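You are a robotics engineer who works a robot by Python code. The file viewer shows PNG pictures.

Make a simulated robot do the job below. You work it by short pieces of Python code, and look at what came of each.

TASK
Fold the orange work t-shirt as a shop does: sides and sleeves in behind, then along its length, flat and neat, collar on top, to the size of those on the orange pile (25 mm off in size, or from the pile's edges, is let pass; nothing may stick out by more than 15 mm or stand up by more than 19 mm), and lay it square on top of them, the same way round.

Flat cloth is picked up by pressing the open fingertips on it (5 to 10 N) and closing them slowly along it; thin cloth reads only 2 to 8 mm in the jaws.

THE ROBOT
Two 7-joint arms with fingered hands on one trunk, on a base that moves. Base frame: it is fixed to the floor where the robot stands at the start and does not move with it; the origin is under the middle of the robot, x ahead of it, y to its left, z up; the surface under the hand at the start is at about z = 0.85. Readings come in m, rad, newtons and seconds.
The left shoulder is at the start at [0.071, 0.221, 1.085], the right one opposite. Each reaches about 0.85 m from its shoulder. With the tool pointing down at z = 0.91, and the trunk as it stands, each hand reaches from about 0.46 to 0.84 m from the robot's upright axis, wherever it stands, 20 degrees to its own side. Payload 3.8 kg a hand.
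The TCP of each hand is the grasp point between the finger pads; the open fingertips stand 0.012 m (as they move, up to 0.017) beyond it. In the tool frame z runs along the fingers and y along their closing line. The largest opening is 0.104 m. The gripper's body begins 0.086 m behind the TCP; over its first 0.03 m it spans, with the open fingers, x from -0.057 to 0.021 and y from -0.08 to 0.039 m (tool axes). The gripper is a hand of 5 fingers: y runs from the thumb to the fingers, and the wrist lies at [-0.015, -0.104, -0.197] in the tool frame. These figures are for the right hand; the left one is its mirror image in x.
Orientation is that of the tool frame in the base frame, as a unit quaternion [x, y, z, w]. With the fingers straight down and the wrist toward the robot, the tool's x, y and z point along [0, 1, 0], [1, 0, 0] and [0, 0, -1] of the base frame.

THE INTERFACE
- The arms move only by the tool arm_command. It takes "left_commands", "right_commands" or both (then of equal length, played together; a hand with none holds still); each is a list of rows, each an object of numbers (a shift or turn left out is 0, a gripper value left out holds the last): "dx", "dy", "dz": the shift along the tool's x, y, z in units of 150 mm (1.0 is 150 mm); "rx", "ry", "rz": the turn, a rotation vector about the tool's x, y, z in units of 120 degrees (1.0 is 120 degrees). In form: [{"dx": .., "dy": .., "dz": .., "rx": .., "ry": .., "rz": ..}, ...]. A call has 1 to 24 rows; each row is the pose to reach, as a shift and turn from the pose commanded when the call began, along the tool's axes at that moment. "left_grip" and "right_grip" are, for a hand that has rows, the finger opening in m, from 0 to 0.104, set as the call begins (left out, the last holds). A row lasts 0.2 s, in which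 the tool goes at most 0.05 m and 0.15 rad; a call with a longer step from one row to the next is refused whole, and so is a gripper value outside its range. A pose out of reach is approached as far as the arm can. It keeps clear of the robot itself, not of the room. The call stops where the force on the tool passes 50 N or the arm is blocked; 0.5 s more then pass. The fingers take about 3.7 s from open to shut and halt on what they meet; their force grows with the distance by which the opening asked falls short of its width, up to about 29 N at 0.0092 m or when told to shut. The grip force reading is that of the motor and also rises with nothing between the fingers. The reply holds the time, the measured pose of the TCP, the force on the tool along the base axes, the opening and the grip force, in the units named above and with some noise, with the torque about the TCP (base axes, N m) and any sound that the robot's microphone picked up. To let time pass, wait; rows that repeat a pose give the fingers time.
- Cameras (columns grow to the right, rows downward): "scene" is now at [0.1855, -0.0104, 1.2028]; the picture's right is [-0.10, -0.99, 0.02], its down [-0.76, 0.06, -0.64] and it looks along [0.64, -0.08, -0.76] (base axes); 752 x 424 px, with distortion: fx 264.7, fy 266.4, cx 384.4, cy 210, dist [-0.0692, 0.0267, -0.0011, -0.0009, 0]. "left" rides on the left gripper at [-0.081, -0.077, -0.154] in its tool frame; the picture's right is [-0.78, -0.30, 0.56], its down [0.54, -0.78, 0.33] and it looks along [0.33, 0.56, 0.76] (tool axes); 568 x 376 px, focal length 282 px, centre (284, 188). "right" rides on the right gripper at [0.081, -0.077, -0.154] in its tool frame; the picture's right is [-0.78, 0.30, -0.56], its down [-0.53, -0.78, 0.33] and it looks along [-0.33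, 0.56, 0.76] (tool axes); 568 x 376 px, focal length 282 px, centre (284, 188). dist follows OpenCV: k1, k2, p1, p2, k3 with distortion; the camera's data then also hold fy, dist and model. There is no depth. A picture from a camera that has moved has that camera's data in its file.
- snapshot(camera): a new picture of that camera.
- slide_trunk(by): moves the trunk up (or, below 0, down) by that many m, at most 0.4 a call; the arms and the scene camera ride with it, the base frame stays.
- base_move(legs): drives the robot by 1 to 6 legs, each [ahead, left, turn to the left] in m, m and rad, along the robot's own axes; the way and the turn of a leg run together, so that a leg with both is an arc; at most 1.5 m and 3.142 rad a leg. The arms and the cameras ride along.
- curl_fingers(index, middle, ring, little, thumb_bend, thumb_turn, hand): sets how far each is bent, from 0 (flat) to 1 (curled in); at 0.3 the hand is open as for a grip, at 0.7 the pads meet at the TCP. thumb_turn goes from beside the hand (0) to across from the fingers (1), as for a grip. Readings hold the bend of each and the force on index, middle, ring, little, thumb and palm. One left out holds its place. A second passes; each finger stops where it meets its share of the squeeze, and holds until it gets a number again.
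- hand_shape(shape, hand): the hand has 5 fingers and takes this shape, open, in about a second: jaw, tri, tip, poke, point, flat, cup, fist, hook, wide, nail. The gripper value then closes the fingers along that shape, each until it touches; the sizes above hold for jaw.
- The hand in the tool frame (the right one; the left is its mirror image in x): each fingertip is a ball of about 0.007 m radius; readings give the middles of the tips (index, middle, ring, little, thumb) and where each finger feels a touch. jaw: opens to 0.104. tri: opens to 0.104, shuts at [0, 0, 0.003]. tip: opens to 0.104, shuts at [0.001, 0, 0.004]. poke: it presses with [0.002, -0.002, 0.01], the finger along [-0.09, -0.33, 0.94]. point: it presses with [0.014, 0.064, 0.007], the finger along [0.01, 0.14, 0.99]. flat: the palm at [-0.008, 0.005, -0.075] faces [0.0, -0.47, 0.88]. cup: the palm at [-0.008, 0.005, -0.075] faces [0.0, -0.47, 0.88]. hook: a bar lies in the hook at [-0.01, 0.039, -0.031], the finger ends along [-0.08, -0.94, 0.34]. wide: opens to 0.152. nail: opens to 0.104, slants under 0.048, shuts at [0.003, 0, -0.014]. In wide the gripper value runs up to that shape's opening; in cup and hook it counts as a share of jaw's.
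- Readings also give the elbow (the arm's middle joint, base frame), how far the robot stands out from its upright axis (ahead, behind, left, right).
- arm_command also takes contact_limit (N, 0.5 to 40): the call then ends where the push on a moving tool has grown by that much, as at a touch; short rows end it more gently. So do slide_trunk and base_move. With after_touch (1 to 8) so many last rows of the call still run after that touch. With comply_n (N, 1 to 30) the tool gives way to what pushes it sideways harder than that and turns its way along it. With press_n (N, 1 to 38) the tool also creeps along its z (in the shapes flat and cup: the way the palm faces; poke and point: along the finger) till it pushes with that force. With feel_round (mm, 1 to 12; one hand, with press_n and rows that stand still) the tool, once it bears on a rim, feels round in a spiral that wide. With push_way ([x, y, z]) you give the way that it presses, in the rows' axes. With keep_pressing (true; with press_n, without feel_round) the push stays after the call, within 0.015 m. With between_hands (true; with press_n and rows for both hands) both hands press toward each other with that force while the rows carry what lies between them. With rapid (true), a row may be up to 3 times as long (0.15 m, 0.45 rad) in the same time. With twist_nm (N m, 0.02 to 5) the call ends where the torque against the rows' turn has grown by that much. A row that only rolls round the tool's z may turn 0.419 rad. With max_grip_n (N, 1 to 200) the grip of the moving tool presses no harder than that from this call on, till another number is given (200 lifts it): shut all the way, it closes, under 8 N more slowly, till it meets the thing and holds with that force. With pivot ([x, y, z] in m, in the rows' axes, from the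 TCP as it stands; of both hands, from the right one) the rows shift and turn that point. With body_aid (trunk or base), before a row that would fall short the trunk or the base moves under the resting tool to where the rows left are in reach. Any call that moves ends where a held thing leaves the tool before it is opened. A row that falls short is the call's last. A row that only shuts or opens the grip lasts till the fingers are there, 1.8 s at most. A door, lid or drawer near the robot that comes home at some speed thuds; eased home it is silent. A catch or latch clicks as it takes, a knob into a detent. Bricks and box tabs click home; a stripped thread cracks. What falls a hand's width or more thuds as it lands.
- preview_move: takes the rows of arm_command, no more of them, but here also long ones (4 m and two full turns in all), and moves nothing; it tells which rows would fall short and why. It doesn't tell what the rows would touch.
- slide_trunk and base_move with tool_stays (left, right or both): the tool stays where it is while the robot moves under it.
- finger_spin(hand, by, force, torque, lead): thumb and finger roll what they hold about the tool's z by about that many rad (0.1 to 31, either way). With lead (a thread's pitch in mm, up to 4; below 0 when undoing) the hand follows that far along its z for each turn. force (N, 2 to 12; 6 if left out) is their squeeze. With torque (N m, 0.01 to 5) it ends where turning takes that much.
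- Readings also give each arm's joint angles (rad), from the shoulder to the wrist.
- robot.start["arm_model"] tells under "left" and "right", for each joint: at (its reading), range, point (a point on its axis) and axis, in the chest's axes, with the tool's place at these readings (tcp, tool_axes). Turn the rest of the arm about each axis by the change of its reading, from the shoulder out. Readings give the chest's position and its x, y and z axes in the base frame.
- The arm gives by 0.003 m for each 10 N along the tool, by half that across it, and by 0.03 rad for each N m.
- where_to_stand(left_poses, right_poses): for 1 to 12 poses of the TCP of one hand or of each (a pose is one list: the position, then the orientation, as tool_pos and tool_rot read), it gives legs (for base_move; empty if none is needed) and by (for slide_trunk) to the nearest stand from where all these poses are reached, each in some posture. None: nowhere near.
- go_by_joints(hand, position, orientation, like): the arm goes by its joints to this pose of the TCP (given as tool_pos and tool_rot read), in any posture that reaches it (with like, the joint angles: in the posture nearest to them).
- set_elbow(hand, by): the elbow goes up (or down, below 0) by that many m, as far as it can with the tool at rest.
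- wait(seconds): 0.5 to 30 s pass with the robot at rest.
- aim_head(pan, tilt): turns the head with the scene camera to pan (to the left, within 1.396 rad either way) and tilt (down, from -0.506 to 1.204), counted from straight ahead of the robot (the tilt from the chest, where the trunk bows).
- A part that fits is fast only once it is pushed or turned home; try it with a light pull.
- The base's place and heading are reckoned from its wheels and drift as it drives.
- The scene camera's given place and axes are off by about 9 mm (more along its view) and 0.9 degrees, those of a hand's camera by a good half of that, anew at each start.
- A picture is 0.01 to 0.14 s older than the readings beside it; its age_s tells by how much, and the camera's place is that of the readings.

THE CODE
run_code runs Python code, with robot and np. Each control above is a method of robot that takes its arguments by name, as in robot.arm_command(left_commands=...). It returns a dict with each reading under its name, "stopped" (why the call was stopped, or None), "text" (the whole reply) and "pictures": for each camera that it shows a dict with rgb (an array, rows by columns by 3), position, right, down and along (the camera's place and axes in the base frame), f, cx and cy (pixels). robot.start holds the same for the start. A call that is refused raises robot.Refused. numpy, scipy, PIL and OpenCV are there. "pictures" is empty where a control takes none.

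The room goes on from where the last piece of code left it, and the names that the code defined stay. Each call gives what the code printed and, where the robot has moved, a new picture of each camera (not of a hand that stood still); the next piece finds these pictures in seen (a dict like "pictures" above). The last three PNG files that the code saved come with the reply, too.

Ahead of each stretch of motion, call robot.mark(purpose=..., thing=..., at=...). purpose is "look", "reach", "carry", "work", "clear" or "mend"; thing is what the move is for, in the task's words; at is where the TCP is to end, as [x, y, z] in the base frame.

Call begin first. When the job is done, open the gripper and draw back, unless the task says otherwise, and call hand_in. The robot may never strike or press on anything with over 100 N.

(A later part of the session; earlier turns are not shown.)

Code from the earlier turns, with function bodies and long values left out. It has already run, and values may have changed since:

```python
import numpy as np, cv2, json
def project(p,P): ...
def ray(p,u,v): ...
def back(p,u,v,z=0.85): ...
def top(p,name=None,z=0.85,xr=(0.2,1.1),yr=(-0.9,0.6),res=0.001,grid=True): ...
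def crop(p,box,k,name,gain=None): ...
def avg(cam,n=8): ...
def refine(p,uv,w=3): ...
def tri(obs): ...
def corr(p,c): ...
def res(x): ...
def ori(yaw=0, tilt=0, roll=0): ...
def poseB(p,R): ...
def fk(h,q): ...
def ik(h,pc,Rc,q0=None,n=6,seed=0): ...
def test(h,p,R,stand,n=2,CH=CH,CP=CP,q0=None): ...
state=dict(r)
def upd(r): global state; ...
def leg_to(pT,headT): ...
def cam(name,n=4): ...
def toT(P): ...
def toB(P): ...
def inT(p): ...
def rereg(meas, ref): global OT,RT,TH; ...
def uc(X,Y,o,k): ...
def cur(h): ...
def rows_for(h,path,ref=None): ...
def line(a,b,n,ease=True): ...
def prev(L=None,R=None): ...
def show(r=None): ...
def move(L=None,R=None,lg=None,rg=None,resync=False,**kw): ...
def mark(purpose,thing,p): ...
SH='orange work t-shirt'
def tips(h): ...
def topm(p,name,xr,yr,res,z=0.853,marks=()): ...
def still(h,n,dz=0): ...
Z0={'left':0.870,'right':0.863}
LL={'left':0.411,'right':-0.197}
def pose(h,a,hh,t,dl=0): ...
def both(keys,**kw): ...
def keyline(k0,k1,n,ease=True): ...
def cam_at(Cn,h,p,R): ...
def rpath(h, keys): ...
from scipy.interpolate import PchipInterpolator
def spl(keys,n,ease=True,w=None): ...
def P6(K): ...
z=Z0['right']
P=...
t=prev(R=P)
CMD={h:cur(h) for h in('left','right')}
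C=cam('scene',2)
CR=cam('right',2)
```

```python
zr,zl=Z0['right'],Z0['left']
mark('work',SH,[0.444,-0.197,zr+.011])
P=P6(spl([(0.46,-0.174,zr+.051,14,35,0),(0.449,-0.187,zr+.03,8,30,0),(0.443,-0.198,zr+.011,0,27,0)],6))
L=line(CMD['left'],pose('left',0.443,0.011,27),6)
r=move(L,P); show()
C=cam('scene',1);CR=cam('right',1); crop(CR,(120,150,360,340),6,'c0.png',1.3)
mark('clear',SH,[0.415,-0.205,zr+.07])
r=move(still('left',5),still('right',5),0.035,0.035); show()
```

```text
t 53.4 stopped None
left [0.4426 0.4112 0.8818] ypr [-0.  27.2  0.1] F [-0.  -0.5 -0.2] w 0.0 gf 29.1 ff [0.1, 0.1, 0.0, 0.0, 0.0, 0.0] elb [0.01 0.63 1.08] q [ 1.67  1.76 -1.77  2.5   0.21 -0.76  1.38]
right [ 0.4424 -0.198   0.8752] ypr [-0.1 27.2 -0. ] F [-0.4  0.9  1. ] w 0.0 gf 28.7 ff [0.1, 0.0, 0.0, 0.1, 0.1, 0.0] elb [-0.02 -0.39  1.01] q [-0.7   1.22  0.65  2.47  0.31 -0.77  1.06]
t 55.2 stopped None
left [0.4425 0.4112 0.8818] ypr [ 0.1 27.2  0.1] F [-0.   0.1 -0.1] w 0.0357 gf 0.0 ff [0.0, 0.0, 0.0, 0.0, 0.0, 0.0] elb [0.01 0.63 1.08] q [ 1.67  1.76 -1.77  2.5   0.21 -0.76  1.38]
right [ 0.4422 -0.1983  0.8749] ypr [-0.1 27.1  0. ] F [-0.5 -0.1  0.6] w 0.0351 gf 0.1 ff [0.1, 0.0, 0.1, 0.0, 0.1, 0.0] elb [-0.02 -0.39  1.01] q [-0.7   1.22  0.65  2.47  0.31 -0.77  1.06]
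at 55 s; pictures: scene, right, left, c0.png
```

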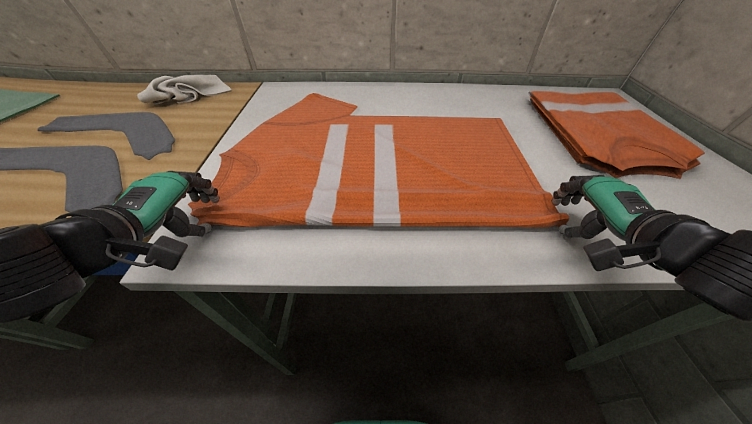

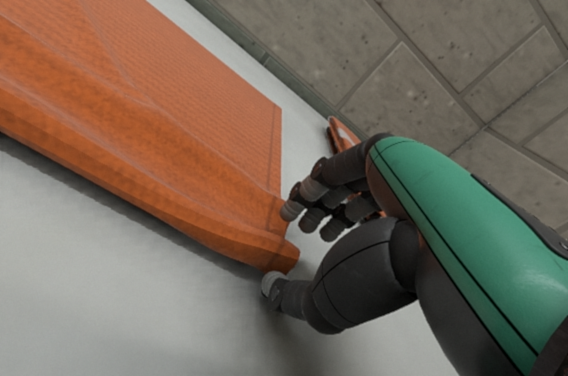

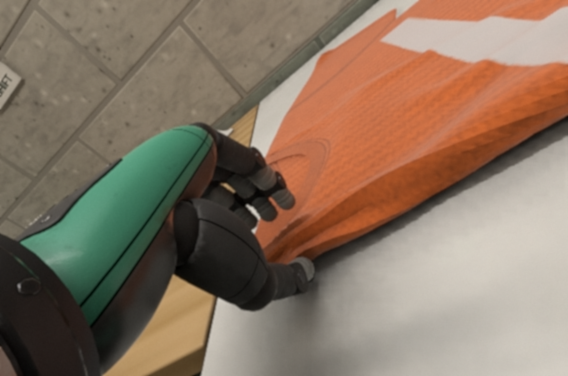

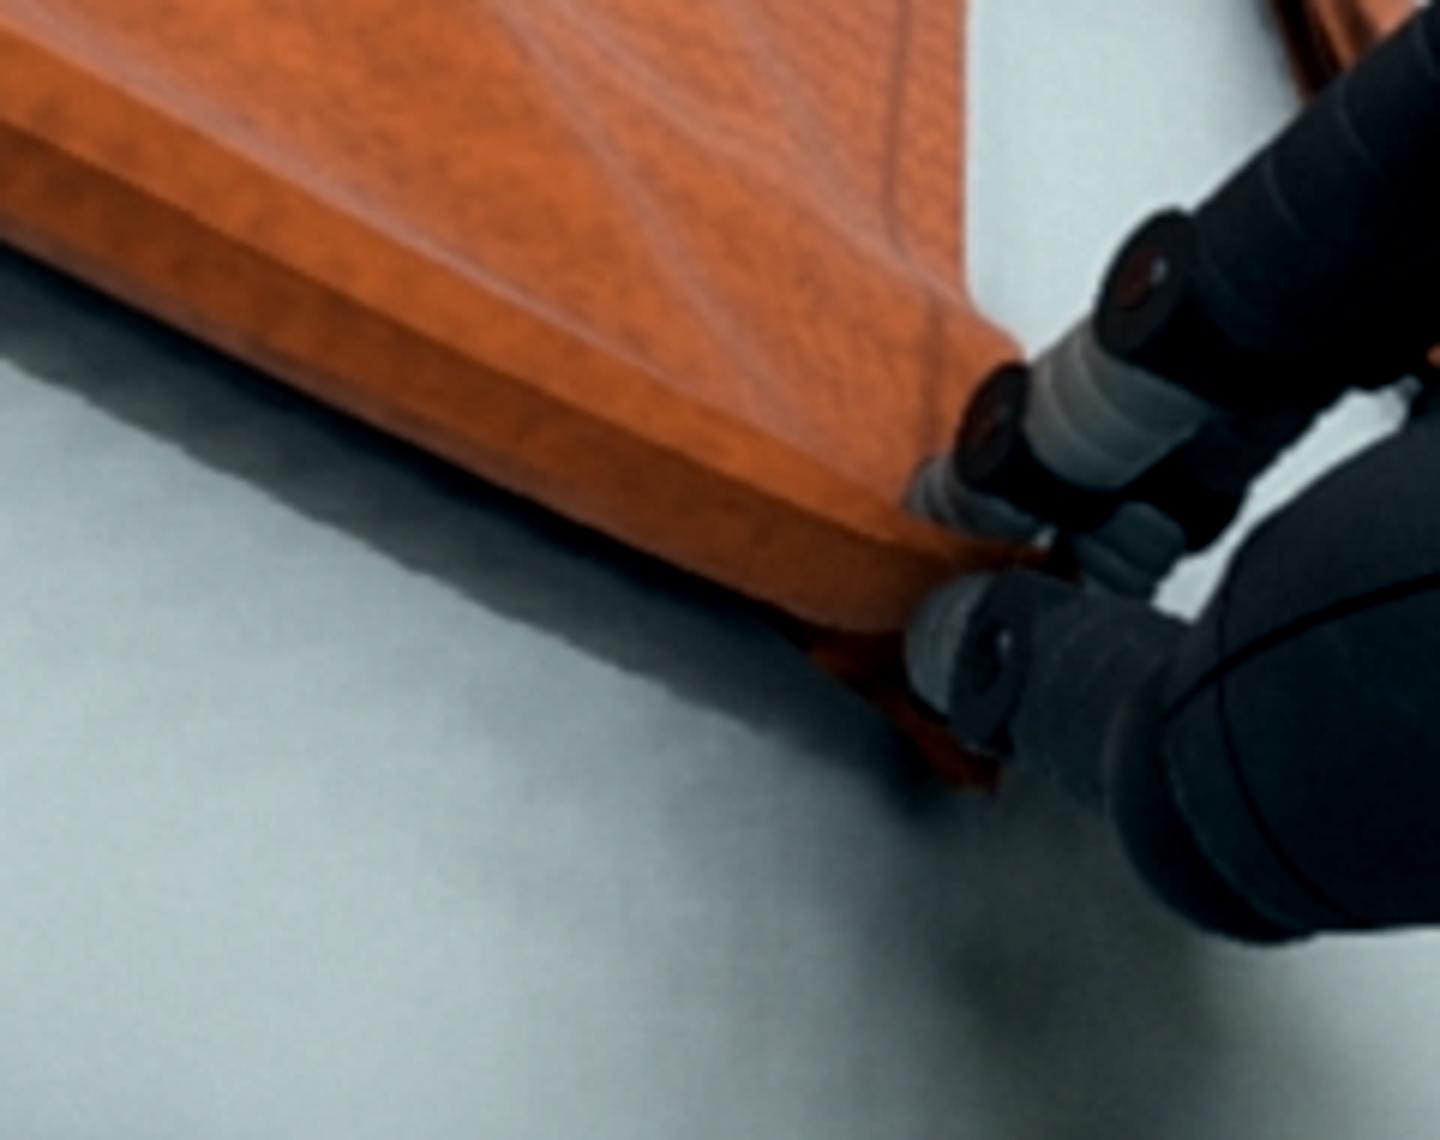

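```python
mark('clear',SH,[0.45,-0.225,zr+.08])
def sym(keys,n):  # a,h,out,tilt
    L=P6(spl([(a,LL['left']+o,zl+h,0,t,0) for a,h,o,t in keys],n)); R=P6(spl([(a,LL['right']-o,zr+h,0,t,0) for a,h,o,t in keys],n)); return L,R
L,R=sym([(0.443,.011,0,27),(0.428,.016,.008,19),(0.427,.045,.022,13),(0.45,.08,.028,8)],7); t=prev(L,R); print(t)
if t.startswith('every'):
    r=move(L,R); show()
    C=cam('scene');CR=cam('right');CL=cam('left'); crop(C,(170,80,600,260),4,'c0.png',1.2); top(C,'t0.png',z=0.857,xr=(0.3,1.1),yr=(-0.4,0.6),res=0.0007)
```

```text
every row is in reach
left fingertips at the last pose, as now bent (base frame): [[0.598, 0.237, 0.95], [0.603, 0.253, 0.95], [0.609, 0.268, 0.954], [0.615, 0.283, 0.967], [0.553, 0.261, 0.944]]
right fingertips at the last pose, as now bent (base frame): [[0.365, -0.372, 0.943], [0.359, -0.388, 0.944], [0.353, -0.404, 0.948], [0.348, -0.418, 0.96], [0.316, -0.36, 0.937]]
t 57.1 stopped None
left [0.4486 0.4388 0.9506] ypr [-0.2  8.1  0.2] F [ 0.  -0.3  0. ] w 0.0354 gf 0.0 ff [0.1, 0.1, 0.1, 0.1, 0.0, 0.1] elb [0.04 0.63 1.09] q [ 1.76  1.65 -1.38  2.29  1.17 -1.07  0.75]
right [ 0.4488 -0.2254  0.9436] ypr [0.1 8.1 0.1] F [0.  0.  0.2] w 0.0348 gf 0.0 ff [0.0, 0.0, 0.0, 0.1, 0.0, 0.0] elb [ 0.04 -0.4   1.07] q [-0.6   1.45  0.98  2.27  1.14 -1.11  0.68]
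at 57 s; pictures: scene, right, left, c0.png, t0.png
```

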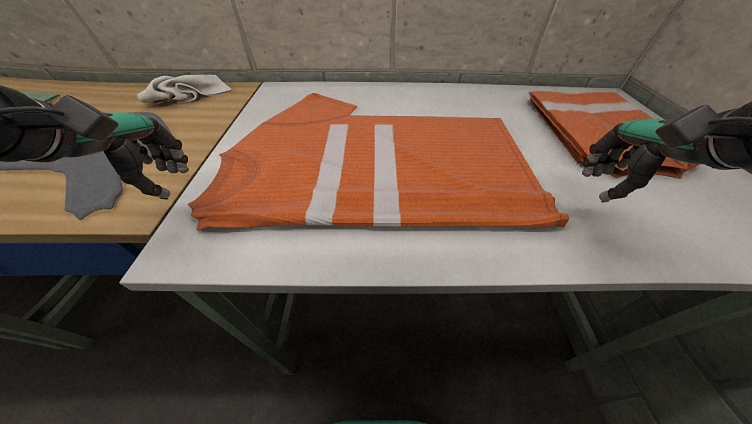

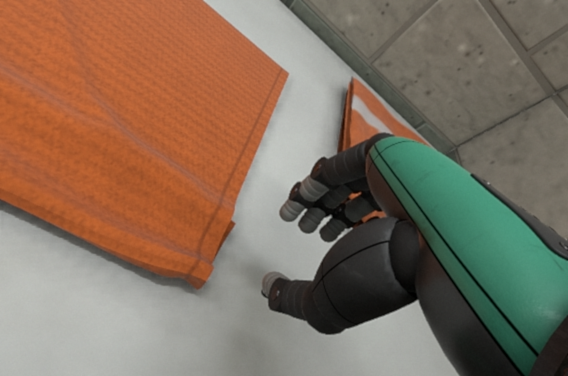

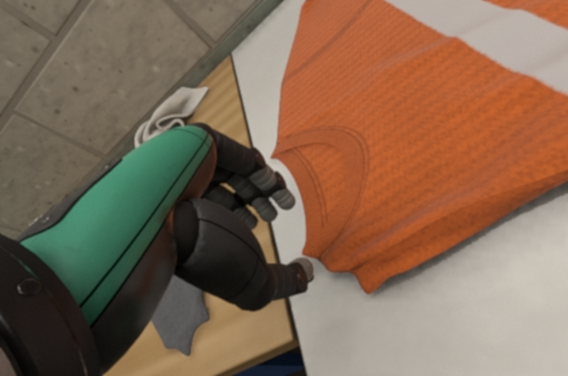

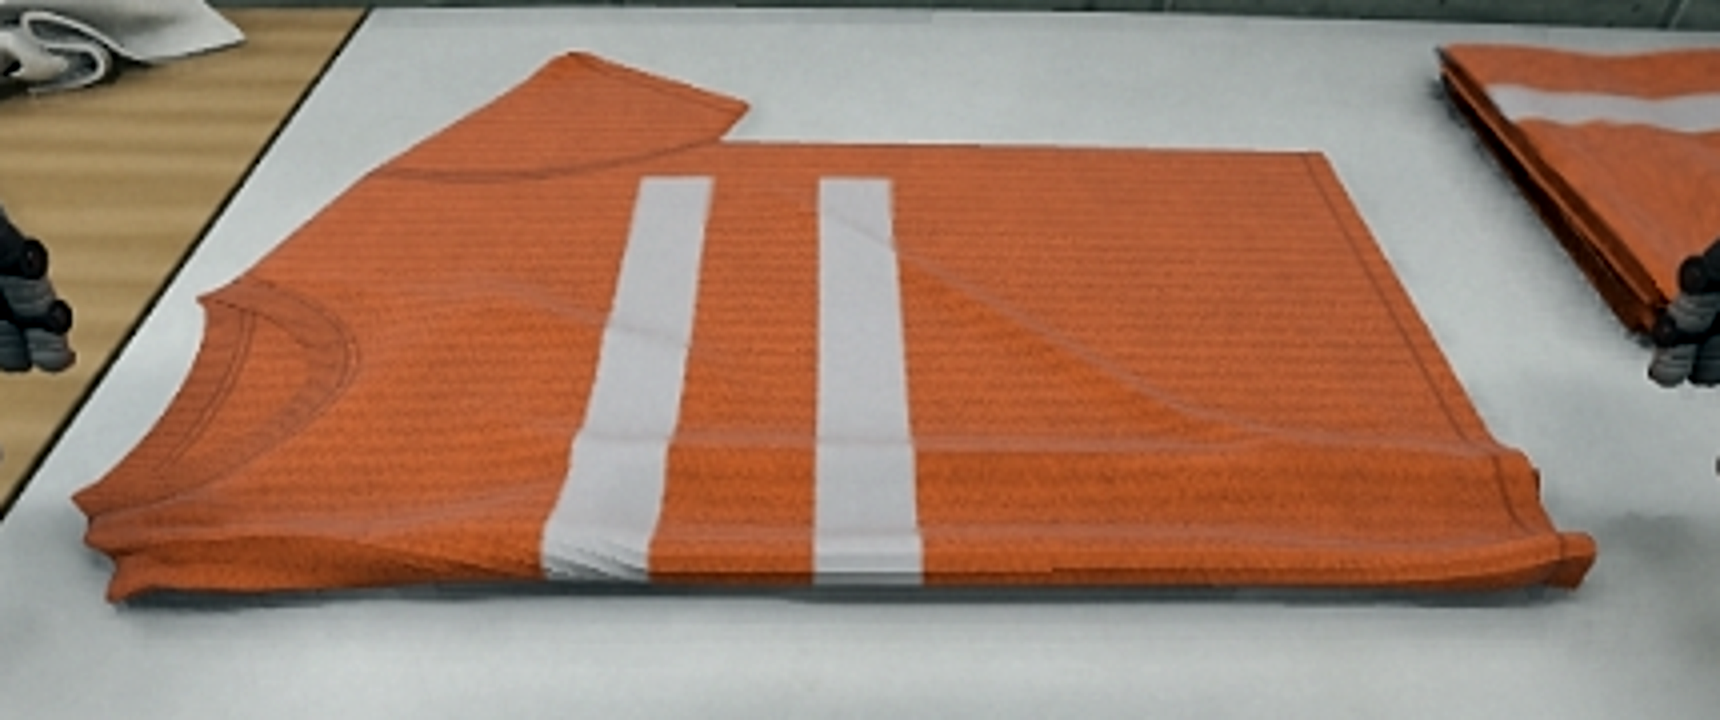

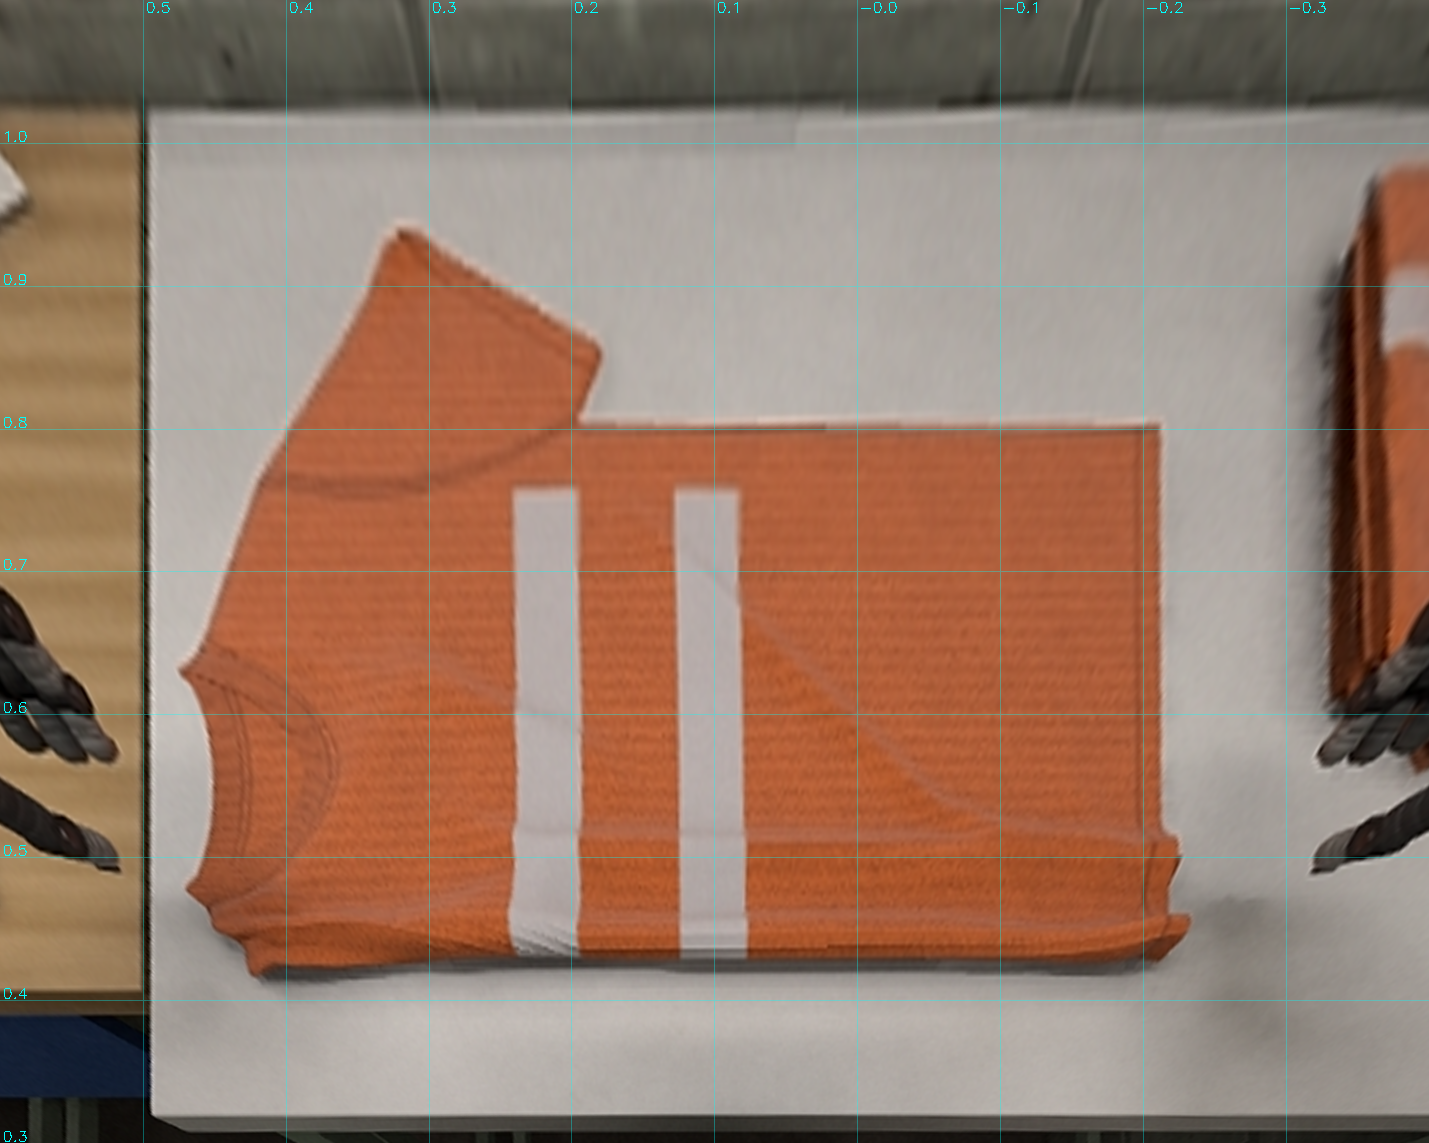

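```python
crop(CR,(130,170,270,310),10,'c0.png',1.3); crop(C,(510,175,590,240),18,'c1.png',1.3); crop(CL,(280,190,480,320),8,'c2.png',1.3)
```

```text
at 57 s; pictures: c0.png, c1.png, c2.png
```

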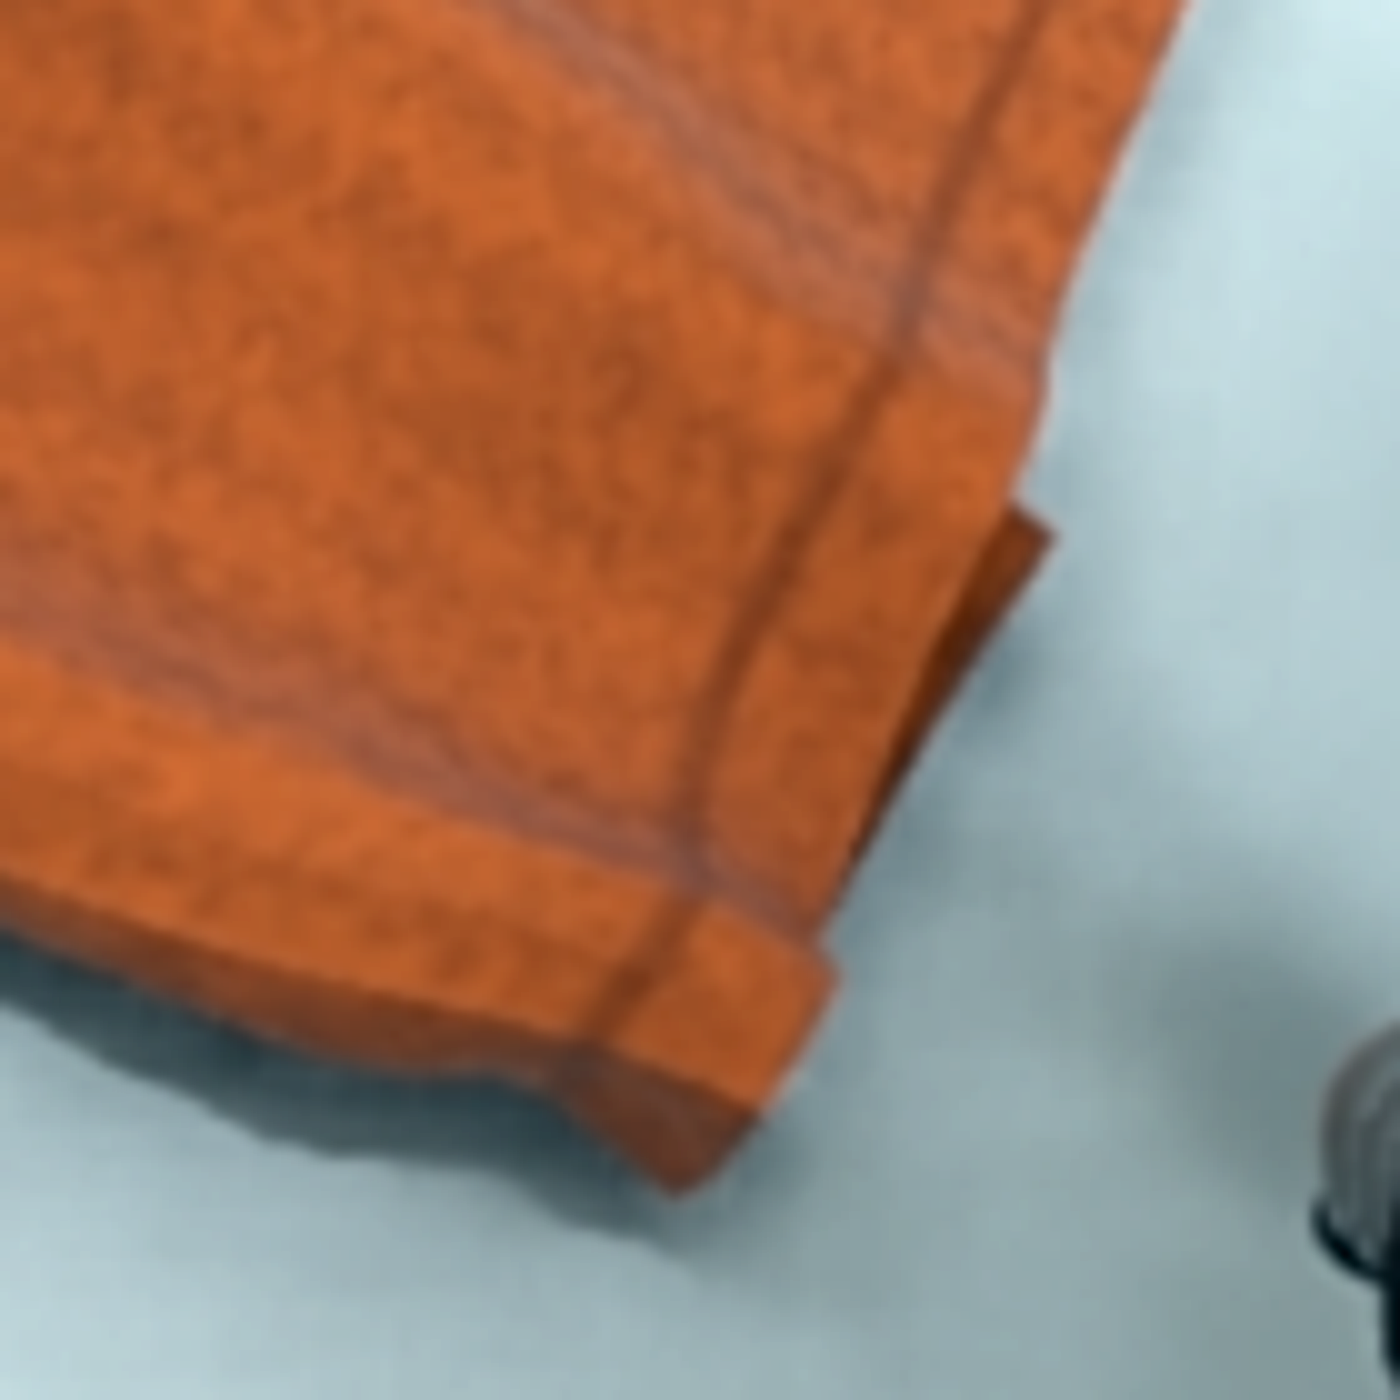

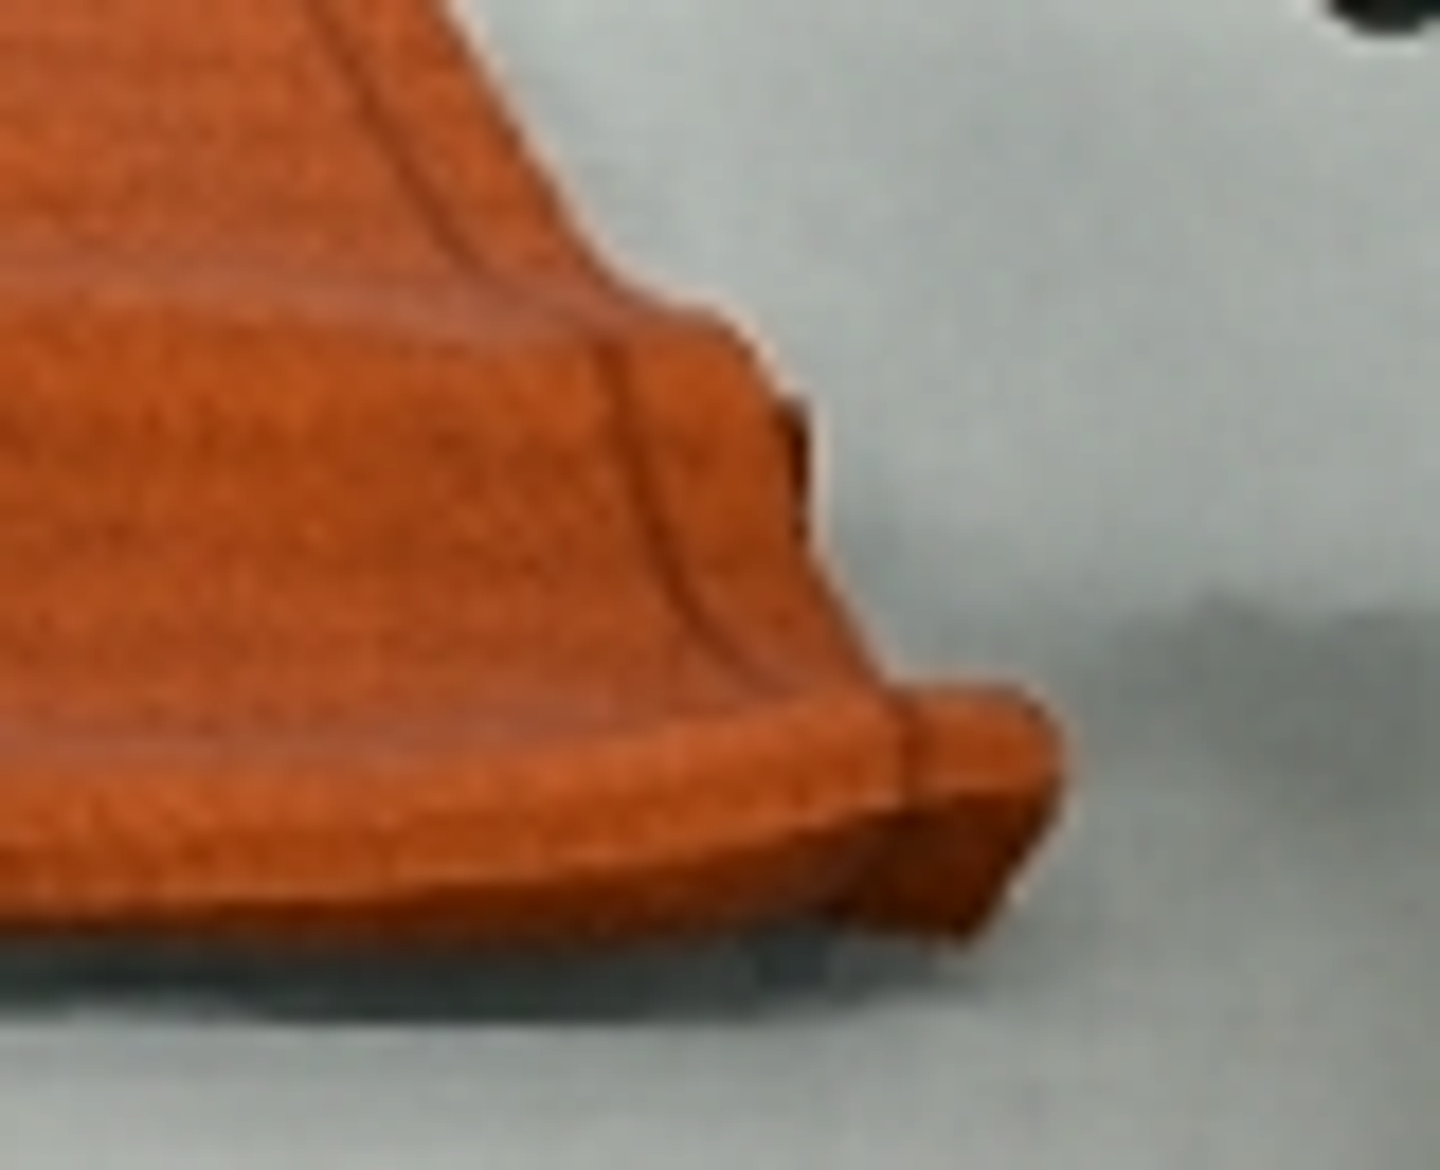

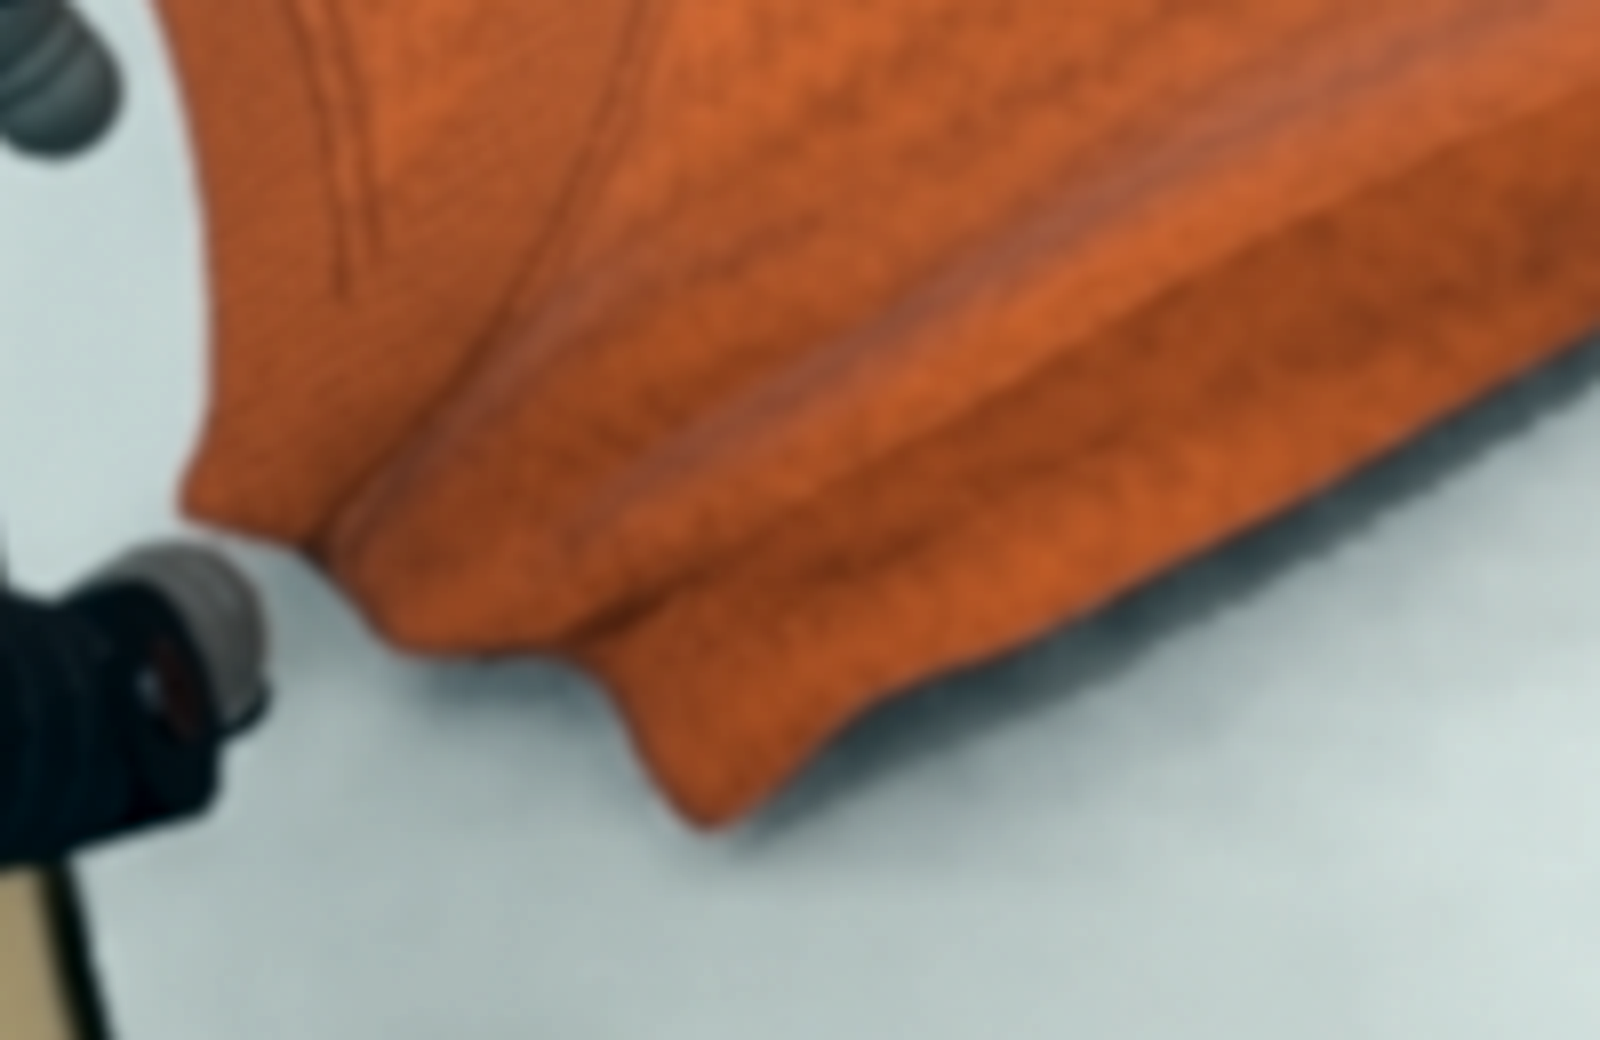

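```python
def onl(p,u,v,l):
    d=ray(p,u,v); return p['position']+d*(l-p['position'][1])/d[1]
for X,Y in[(450,10),(600,265),(715,315),(780,420),(810,560),(880,680),(1020,690),(1065,770),(970,940)]: print(onl(C,*uc(X,Y,(510,175),18),-0.2125).round(3))
for a,b in[((1065,770),(765,1110)),((970,940),(680,1195)),((800,400),(1055,535)),((905,800),(585,1040))]:
    print(tri([(C,uc(*a,(510,175),18)),(CR,uc(*b,(130,170),10))]).round(3))
```

```text
[ 0.565 -0.213  0.857]
[ 0.522 -0.213  0.857]
[ 0.503 -0.213  0.868]
[ 0.487 -0.213  0.868]
[ 0.473 -0.213  0.862]
[ 0.457 -0.213  0.862]
[ 0.442 -0.213  0.877]
[ 0.433 -0.213  0.876]
[ 0.429 -0.213  0.855]
[ 0.431 -0.211  0.878]
[ 0.431 -0.215  0.853]
[ 0.496 -0.22   0.864]
[ 0.431 -0.197  0.874]
at 57 s; pictures: none, as the robot has not moved
```

```python
mark('reach',SH,[0.695,-0.191,0.88])
r=upd(robot.base_move(legs=[[0.08,0,0]])); CMD={h:cur(h) for h in('left','right')}; show()
C=cam('scene'); top(C,'t0.png',z=0.853,xr=(0.3,1.1),yr=(-0.4,0.6),res=0.0007)
LL={'left':0.41,'right':-0.191}
seq=[(0.695,.02,0),(0.67,0,0),(0.56,.11,0),(0.44,.225,0),(0.5,.17,-10),(0.58,.09,-25),(0.675,.012,-28)]
print(prev([pose('left',*k) for k in seq],[pose('right',*k) for k in seq]))
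print(toT(state['robot x, y, heading'][:2]+[0]))
```

```text
t 58.8 stopped None
left [0.5289 0.4397 0.9501] ypr [-0.1  8.1  0.3] F [ 0.2  0.3 -0.1] w 0.0354 gf 0.0 ff [0.1, 0.0, 0.0, 0.1, 0.0, 0.0] elb [0.12 0.63 1.09] q [ 1.76  1.65 -1.38  2.29  1.17 -1.07  0.75]
right [ 0.5305 -0.224   0.9434] ypr [0.1 8.1 0.1] F [0.2 0.2 0.1] w 0.0348 gf 0.1 ff [0.0, 0.0, 0.0, 0.0, 0.0, 0.0] elb [ 0.12 -0.4   1.07] q [-0.6   1.45  0.98  2.27  1.14 -1.11  0.69]
every row is in reach
left fingertips at the last pose, as now bent (base frame): [[0.793, 0.132, 0.868], [0.799, 0.148, 0.868], [0.807, 0.162, 0.871], [0.819, 0.174, 0.881], [0.754, 0.153, 0.893]]
right fingertips at the last pose, as now bent (base frame): [[0.583, -0.419, 0.861], [0.577, -0.435, 0.862], [0.573, -0.451, 0.864], [0.575, -0.468, 0.874], [0.54, -0.409, 0.885]]
[0.04013692 0.11029518 0.        ]
at 59 s; pictures: scene, right, left, t0.png
```

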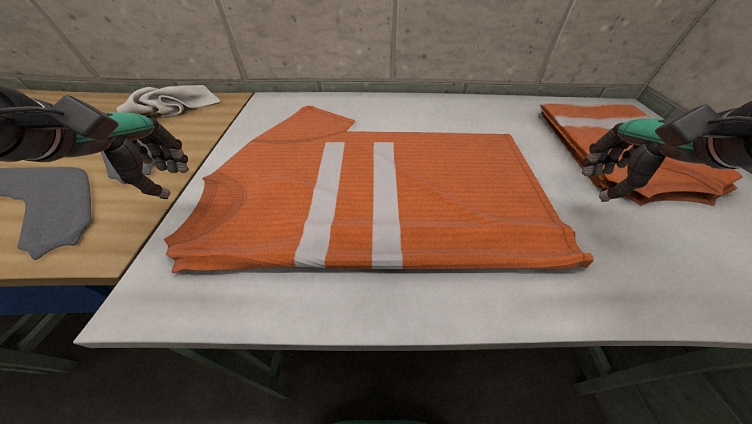

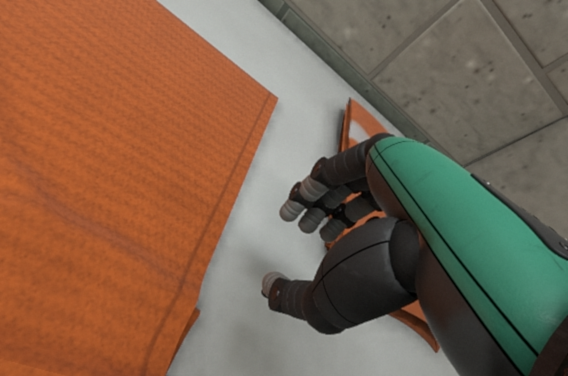

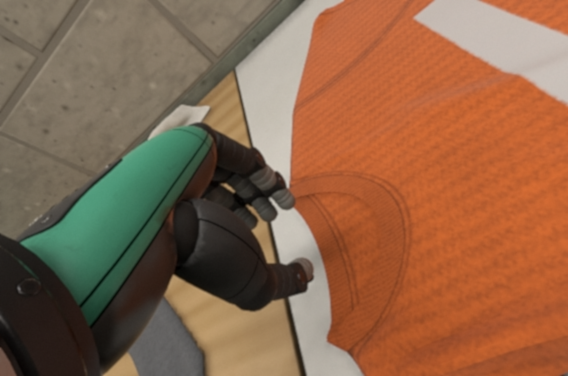

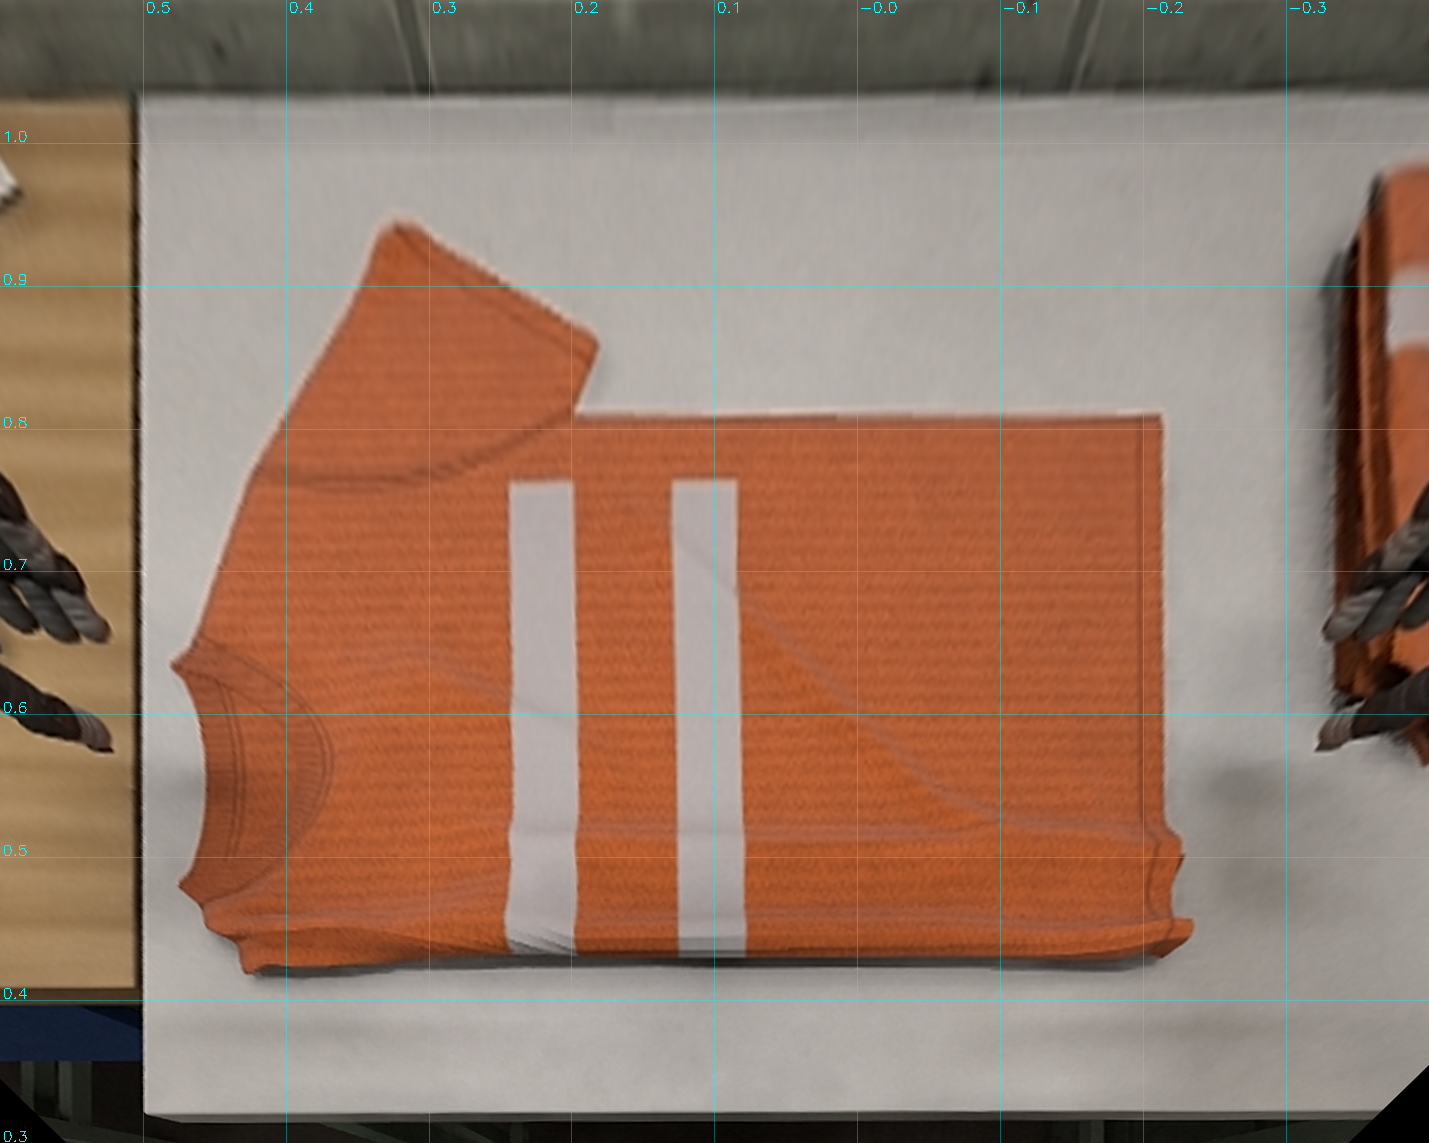

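```python
LL={'left':0.41,'right':-0.189}
mark('reach',SH,[0.703,-0.189,0.875])
L,R=sym([(0.53,.08,.03,8),(0.66,.055,.008,2),(0.703,.013,0,0)],8)
r=move(L,R,0.046,0.046); show()
mark('work',SH,[0.68,-0.189,0.863])
r=move(still('left',7,-0.005),still('right',7,-0.005),press_n=7,resync=True); show()
def slide(h,da,n,k):
    p,R=CMD[h]; return [(p+[da*min(1,(i+1)/k),0,0],R) for i in range(n)]
r=move(slide('left',-0.022,10,8),slide('right',-0.022,10,8),0.0,0.0,press_n=7,resync=True); show()
C=cam('scene',2); crop(C,(140,80,620,300),4,'c0.png')
```

```text
t 60.9 stopped None
left [0.7021 0.4103 0.8838] ypr [-0.1 -0.1 -0.2] F [ 0.2 -0.2  0.1] w 0.0447 gf 0.0 ff [0.0, 0.0, 0.0, 0.1, 0.2, 0.0] elb [0.3  0.56 1.07] q [ 1.69  0.98 -1.45  1.5   1.18 -1.05  0.59]
right [ 0.7017 -0.1886  0.8759] ypr [0.2 0.1 0.2] F [0.2 0.1 0.1] w 0.0453 gf 0.0 ff [0.0, 0.0, 0.0, 0.0, 0.0, 0.1] elb [ 0.3  -0.32  1.16] q [-0.89  2.25  0.88  1.51  1.48 -0.73  0.7 ]
t 62.8 stopped None
left [0.7023 0.4107 0.8695] ypr [-0.1  0.4 -0.2] F [0.1 1.  6.2] w 0.0462 gf 0.0 ff [0.1, 0.0, 0.0, 0.0, 0.1, 0.0] elb [0.3  0.56 1.07] q [ 1.66  0.98 -1.45  1.5   1.15 -1.02  0.61]
right [ 0.7016 -0.1886  0.8615] ypr [0.2 0.4 0.2] F [ 0.2 -0.2  8. ] w 0.0456 gf 0.1 ff [0.1, 0.0, 0.1, 0.0, 0.1, 0.1] elb [ 0.3  -0.32  1.15] q [-0.92  2.25  0.87  1.5   1.45 -0.7   0.72]
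t 65.3 stopped None
left [0.6794 0.4091 0.8701] ypr [-0.2  0.3 -0.2] F [ 0.2 -0.9  7.7] w 0.0 gf 29.1 ff [0.0, 0.1, 0.0, 0.1, 0.0, 0.0] elb [0.28 0.57 1.06] q [ 1.65  1.05 -1.44  1.61  1.13 -1.03  0.65]
right [ 0.6801 -0.1879  0.8626] ypr [0.2 0.5 0.3] F [-0.5  0.   7.2] w 0.0 gf 29.2 ff [0.0, 0.0, 0.0, 0.1, 0.1, 0.0] elb [ 0.29 -0.33  1.16] q [-0.87  2.19  0.84  1.61  1.38 -0.71  0.78]
at 66 s; pictures: scene, right, left, c0.png
```

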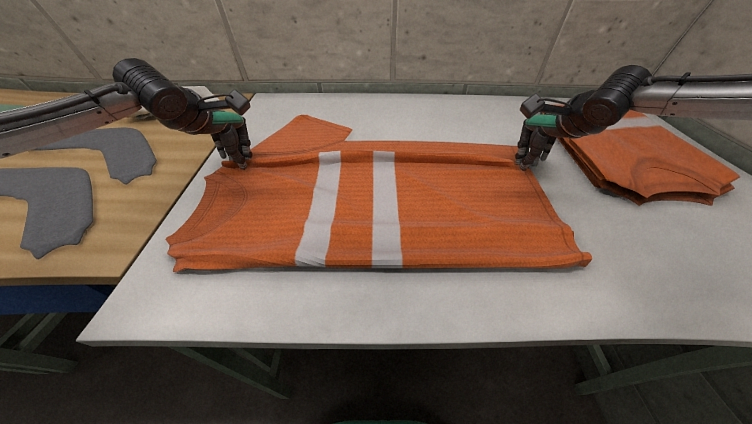

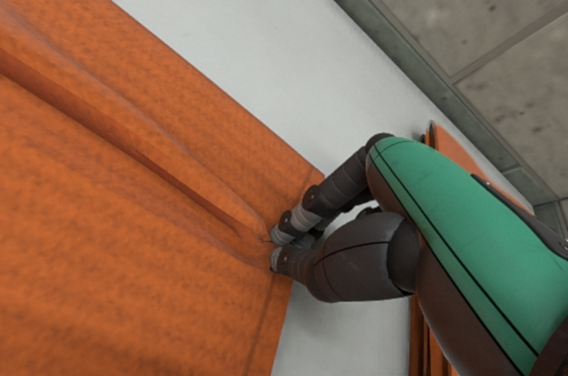

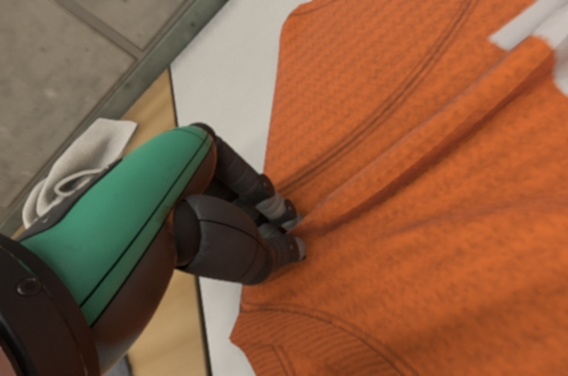

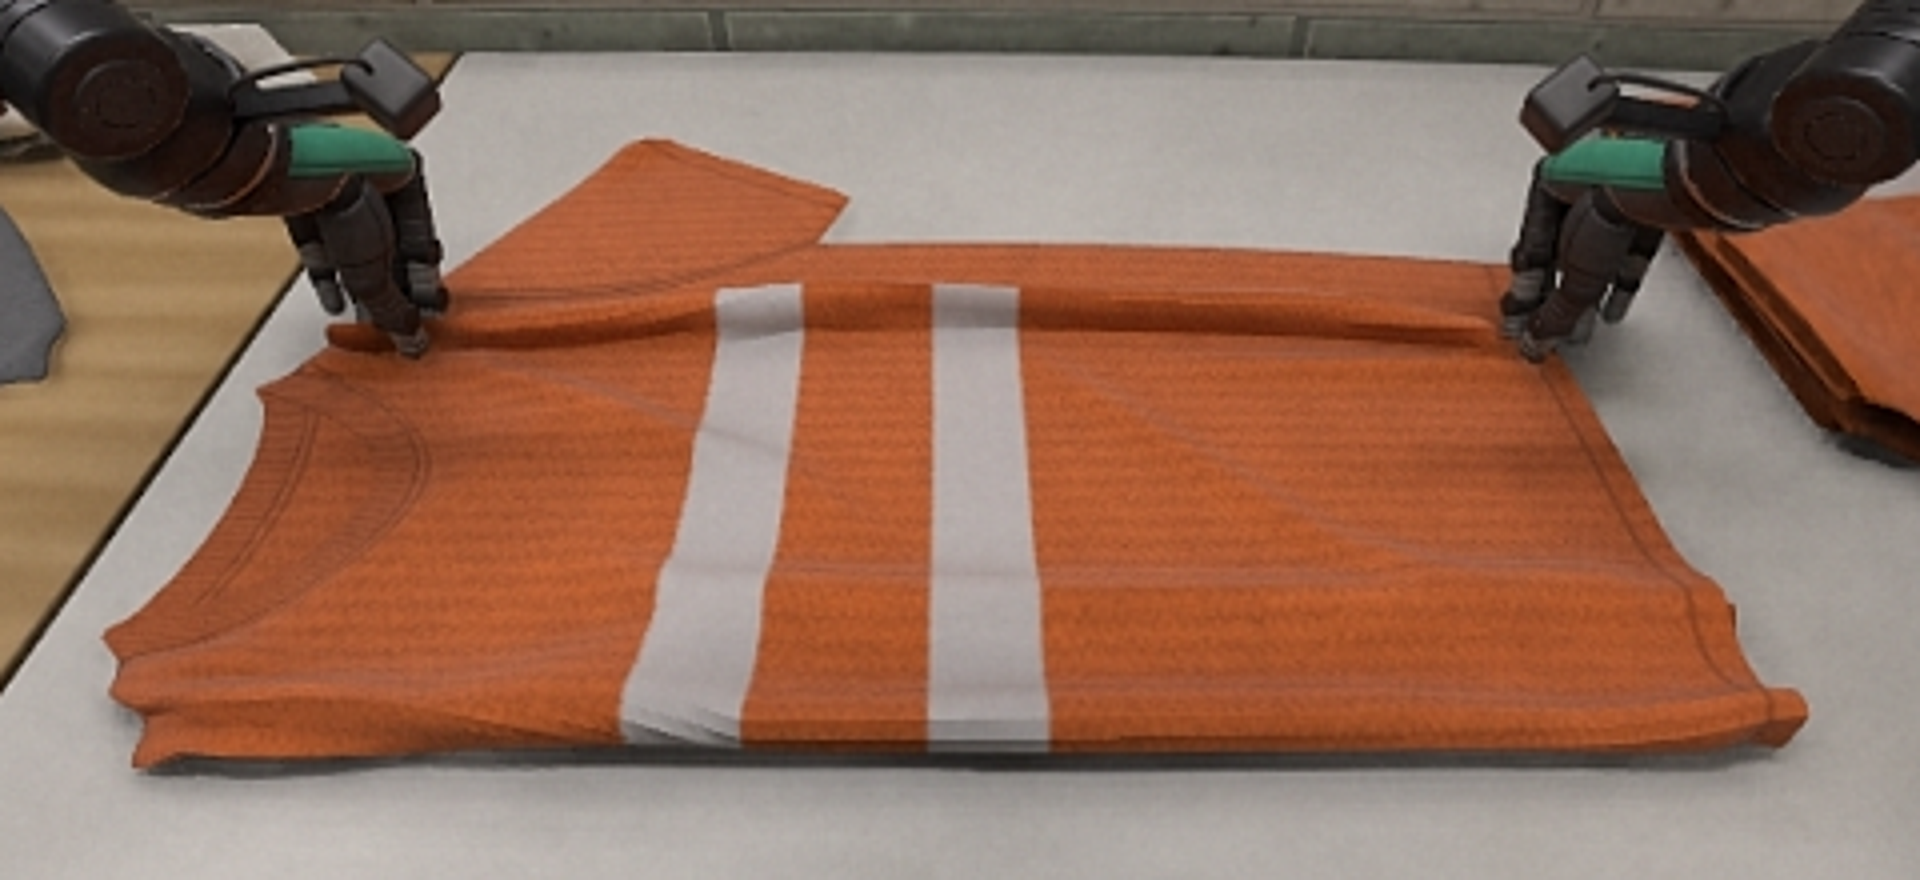

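```python
LL={'left':0.411,'right':-0.190}
mark('work',SH,[0.612,-0.19,0.943])
r=both([(0.679,0.008,0),(0.672,0.022,0),(0.655,0.042,0),(0.632,0.063,0),(0.612,0.08,0)]); show()
C=cam('scene',2);CR=cam('right',2); crop(C,(140,60,620,300),4,'c0.png'); crop(CR,(140,130,380,340),6,'c1.png',1.2)
```

```text
t 67.1 stopped None
left [0.6126 0.4118 0.9449] ypr [ 0.2 -0.2  0.4] F [ 0.4 -0.4 -0.4] w 0.0 gf 28.9 ff [0.1, 0.0, 0.0, 0.0, 0.0, 0.1] elb [0.24 0.6  1.08] q [ 1.74  1.23 -1.35  1.89  1.2  -1.24  0.7 ]
right [ 0.6118 -0.1904  0.9387] ypr [-0.2 -0.4 -0.3] F [ 0.5  0.5 -0.3] w 0.0 gf 28.4 ff [0.0, 0.0, 0.1, 0.1, 0.0, 0.0] elb [ 0.22 -0.37  1.17] q [-0.59  1.98  0.82  1.9   1.39 -0.97  0.77]
at 68 s; pictures: scene, right, left, c0.png, c1.png
```

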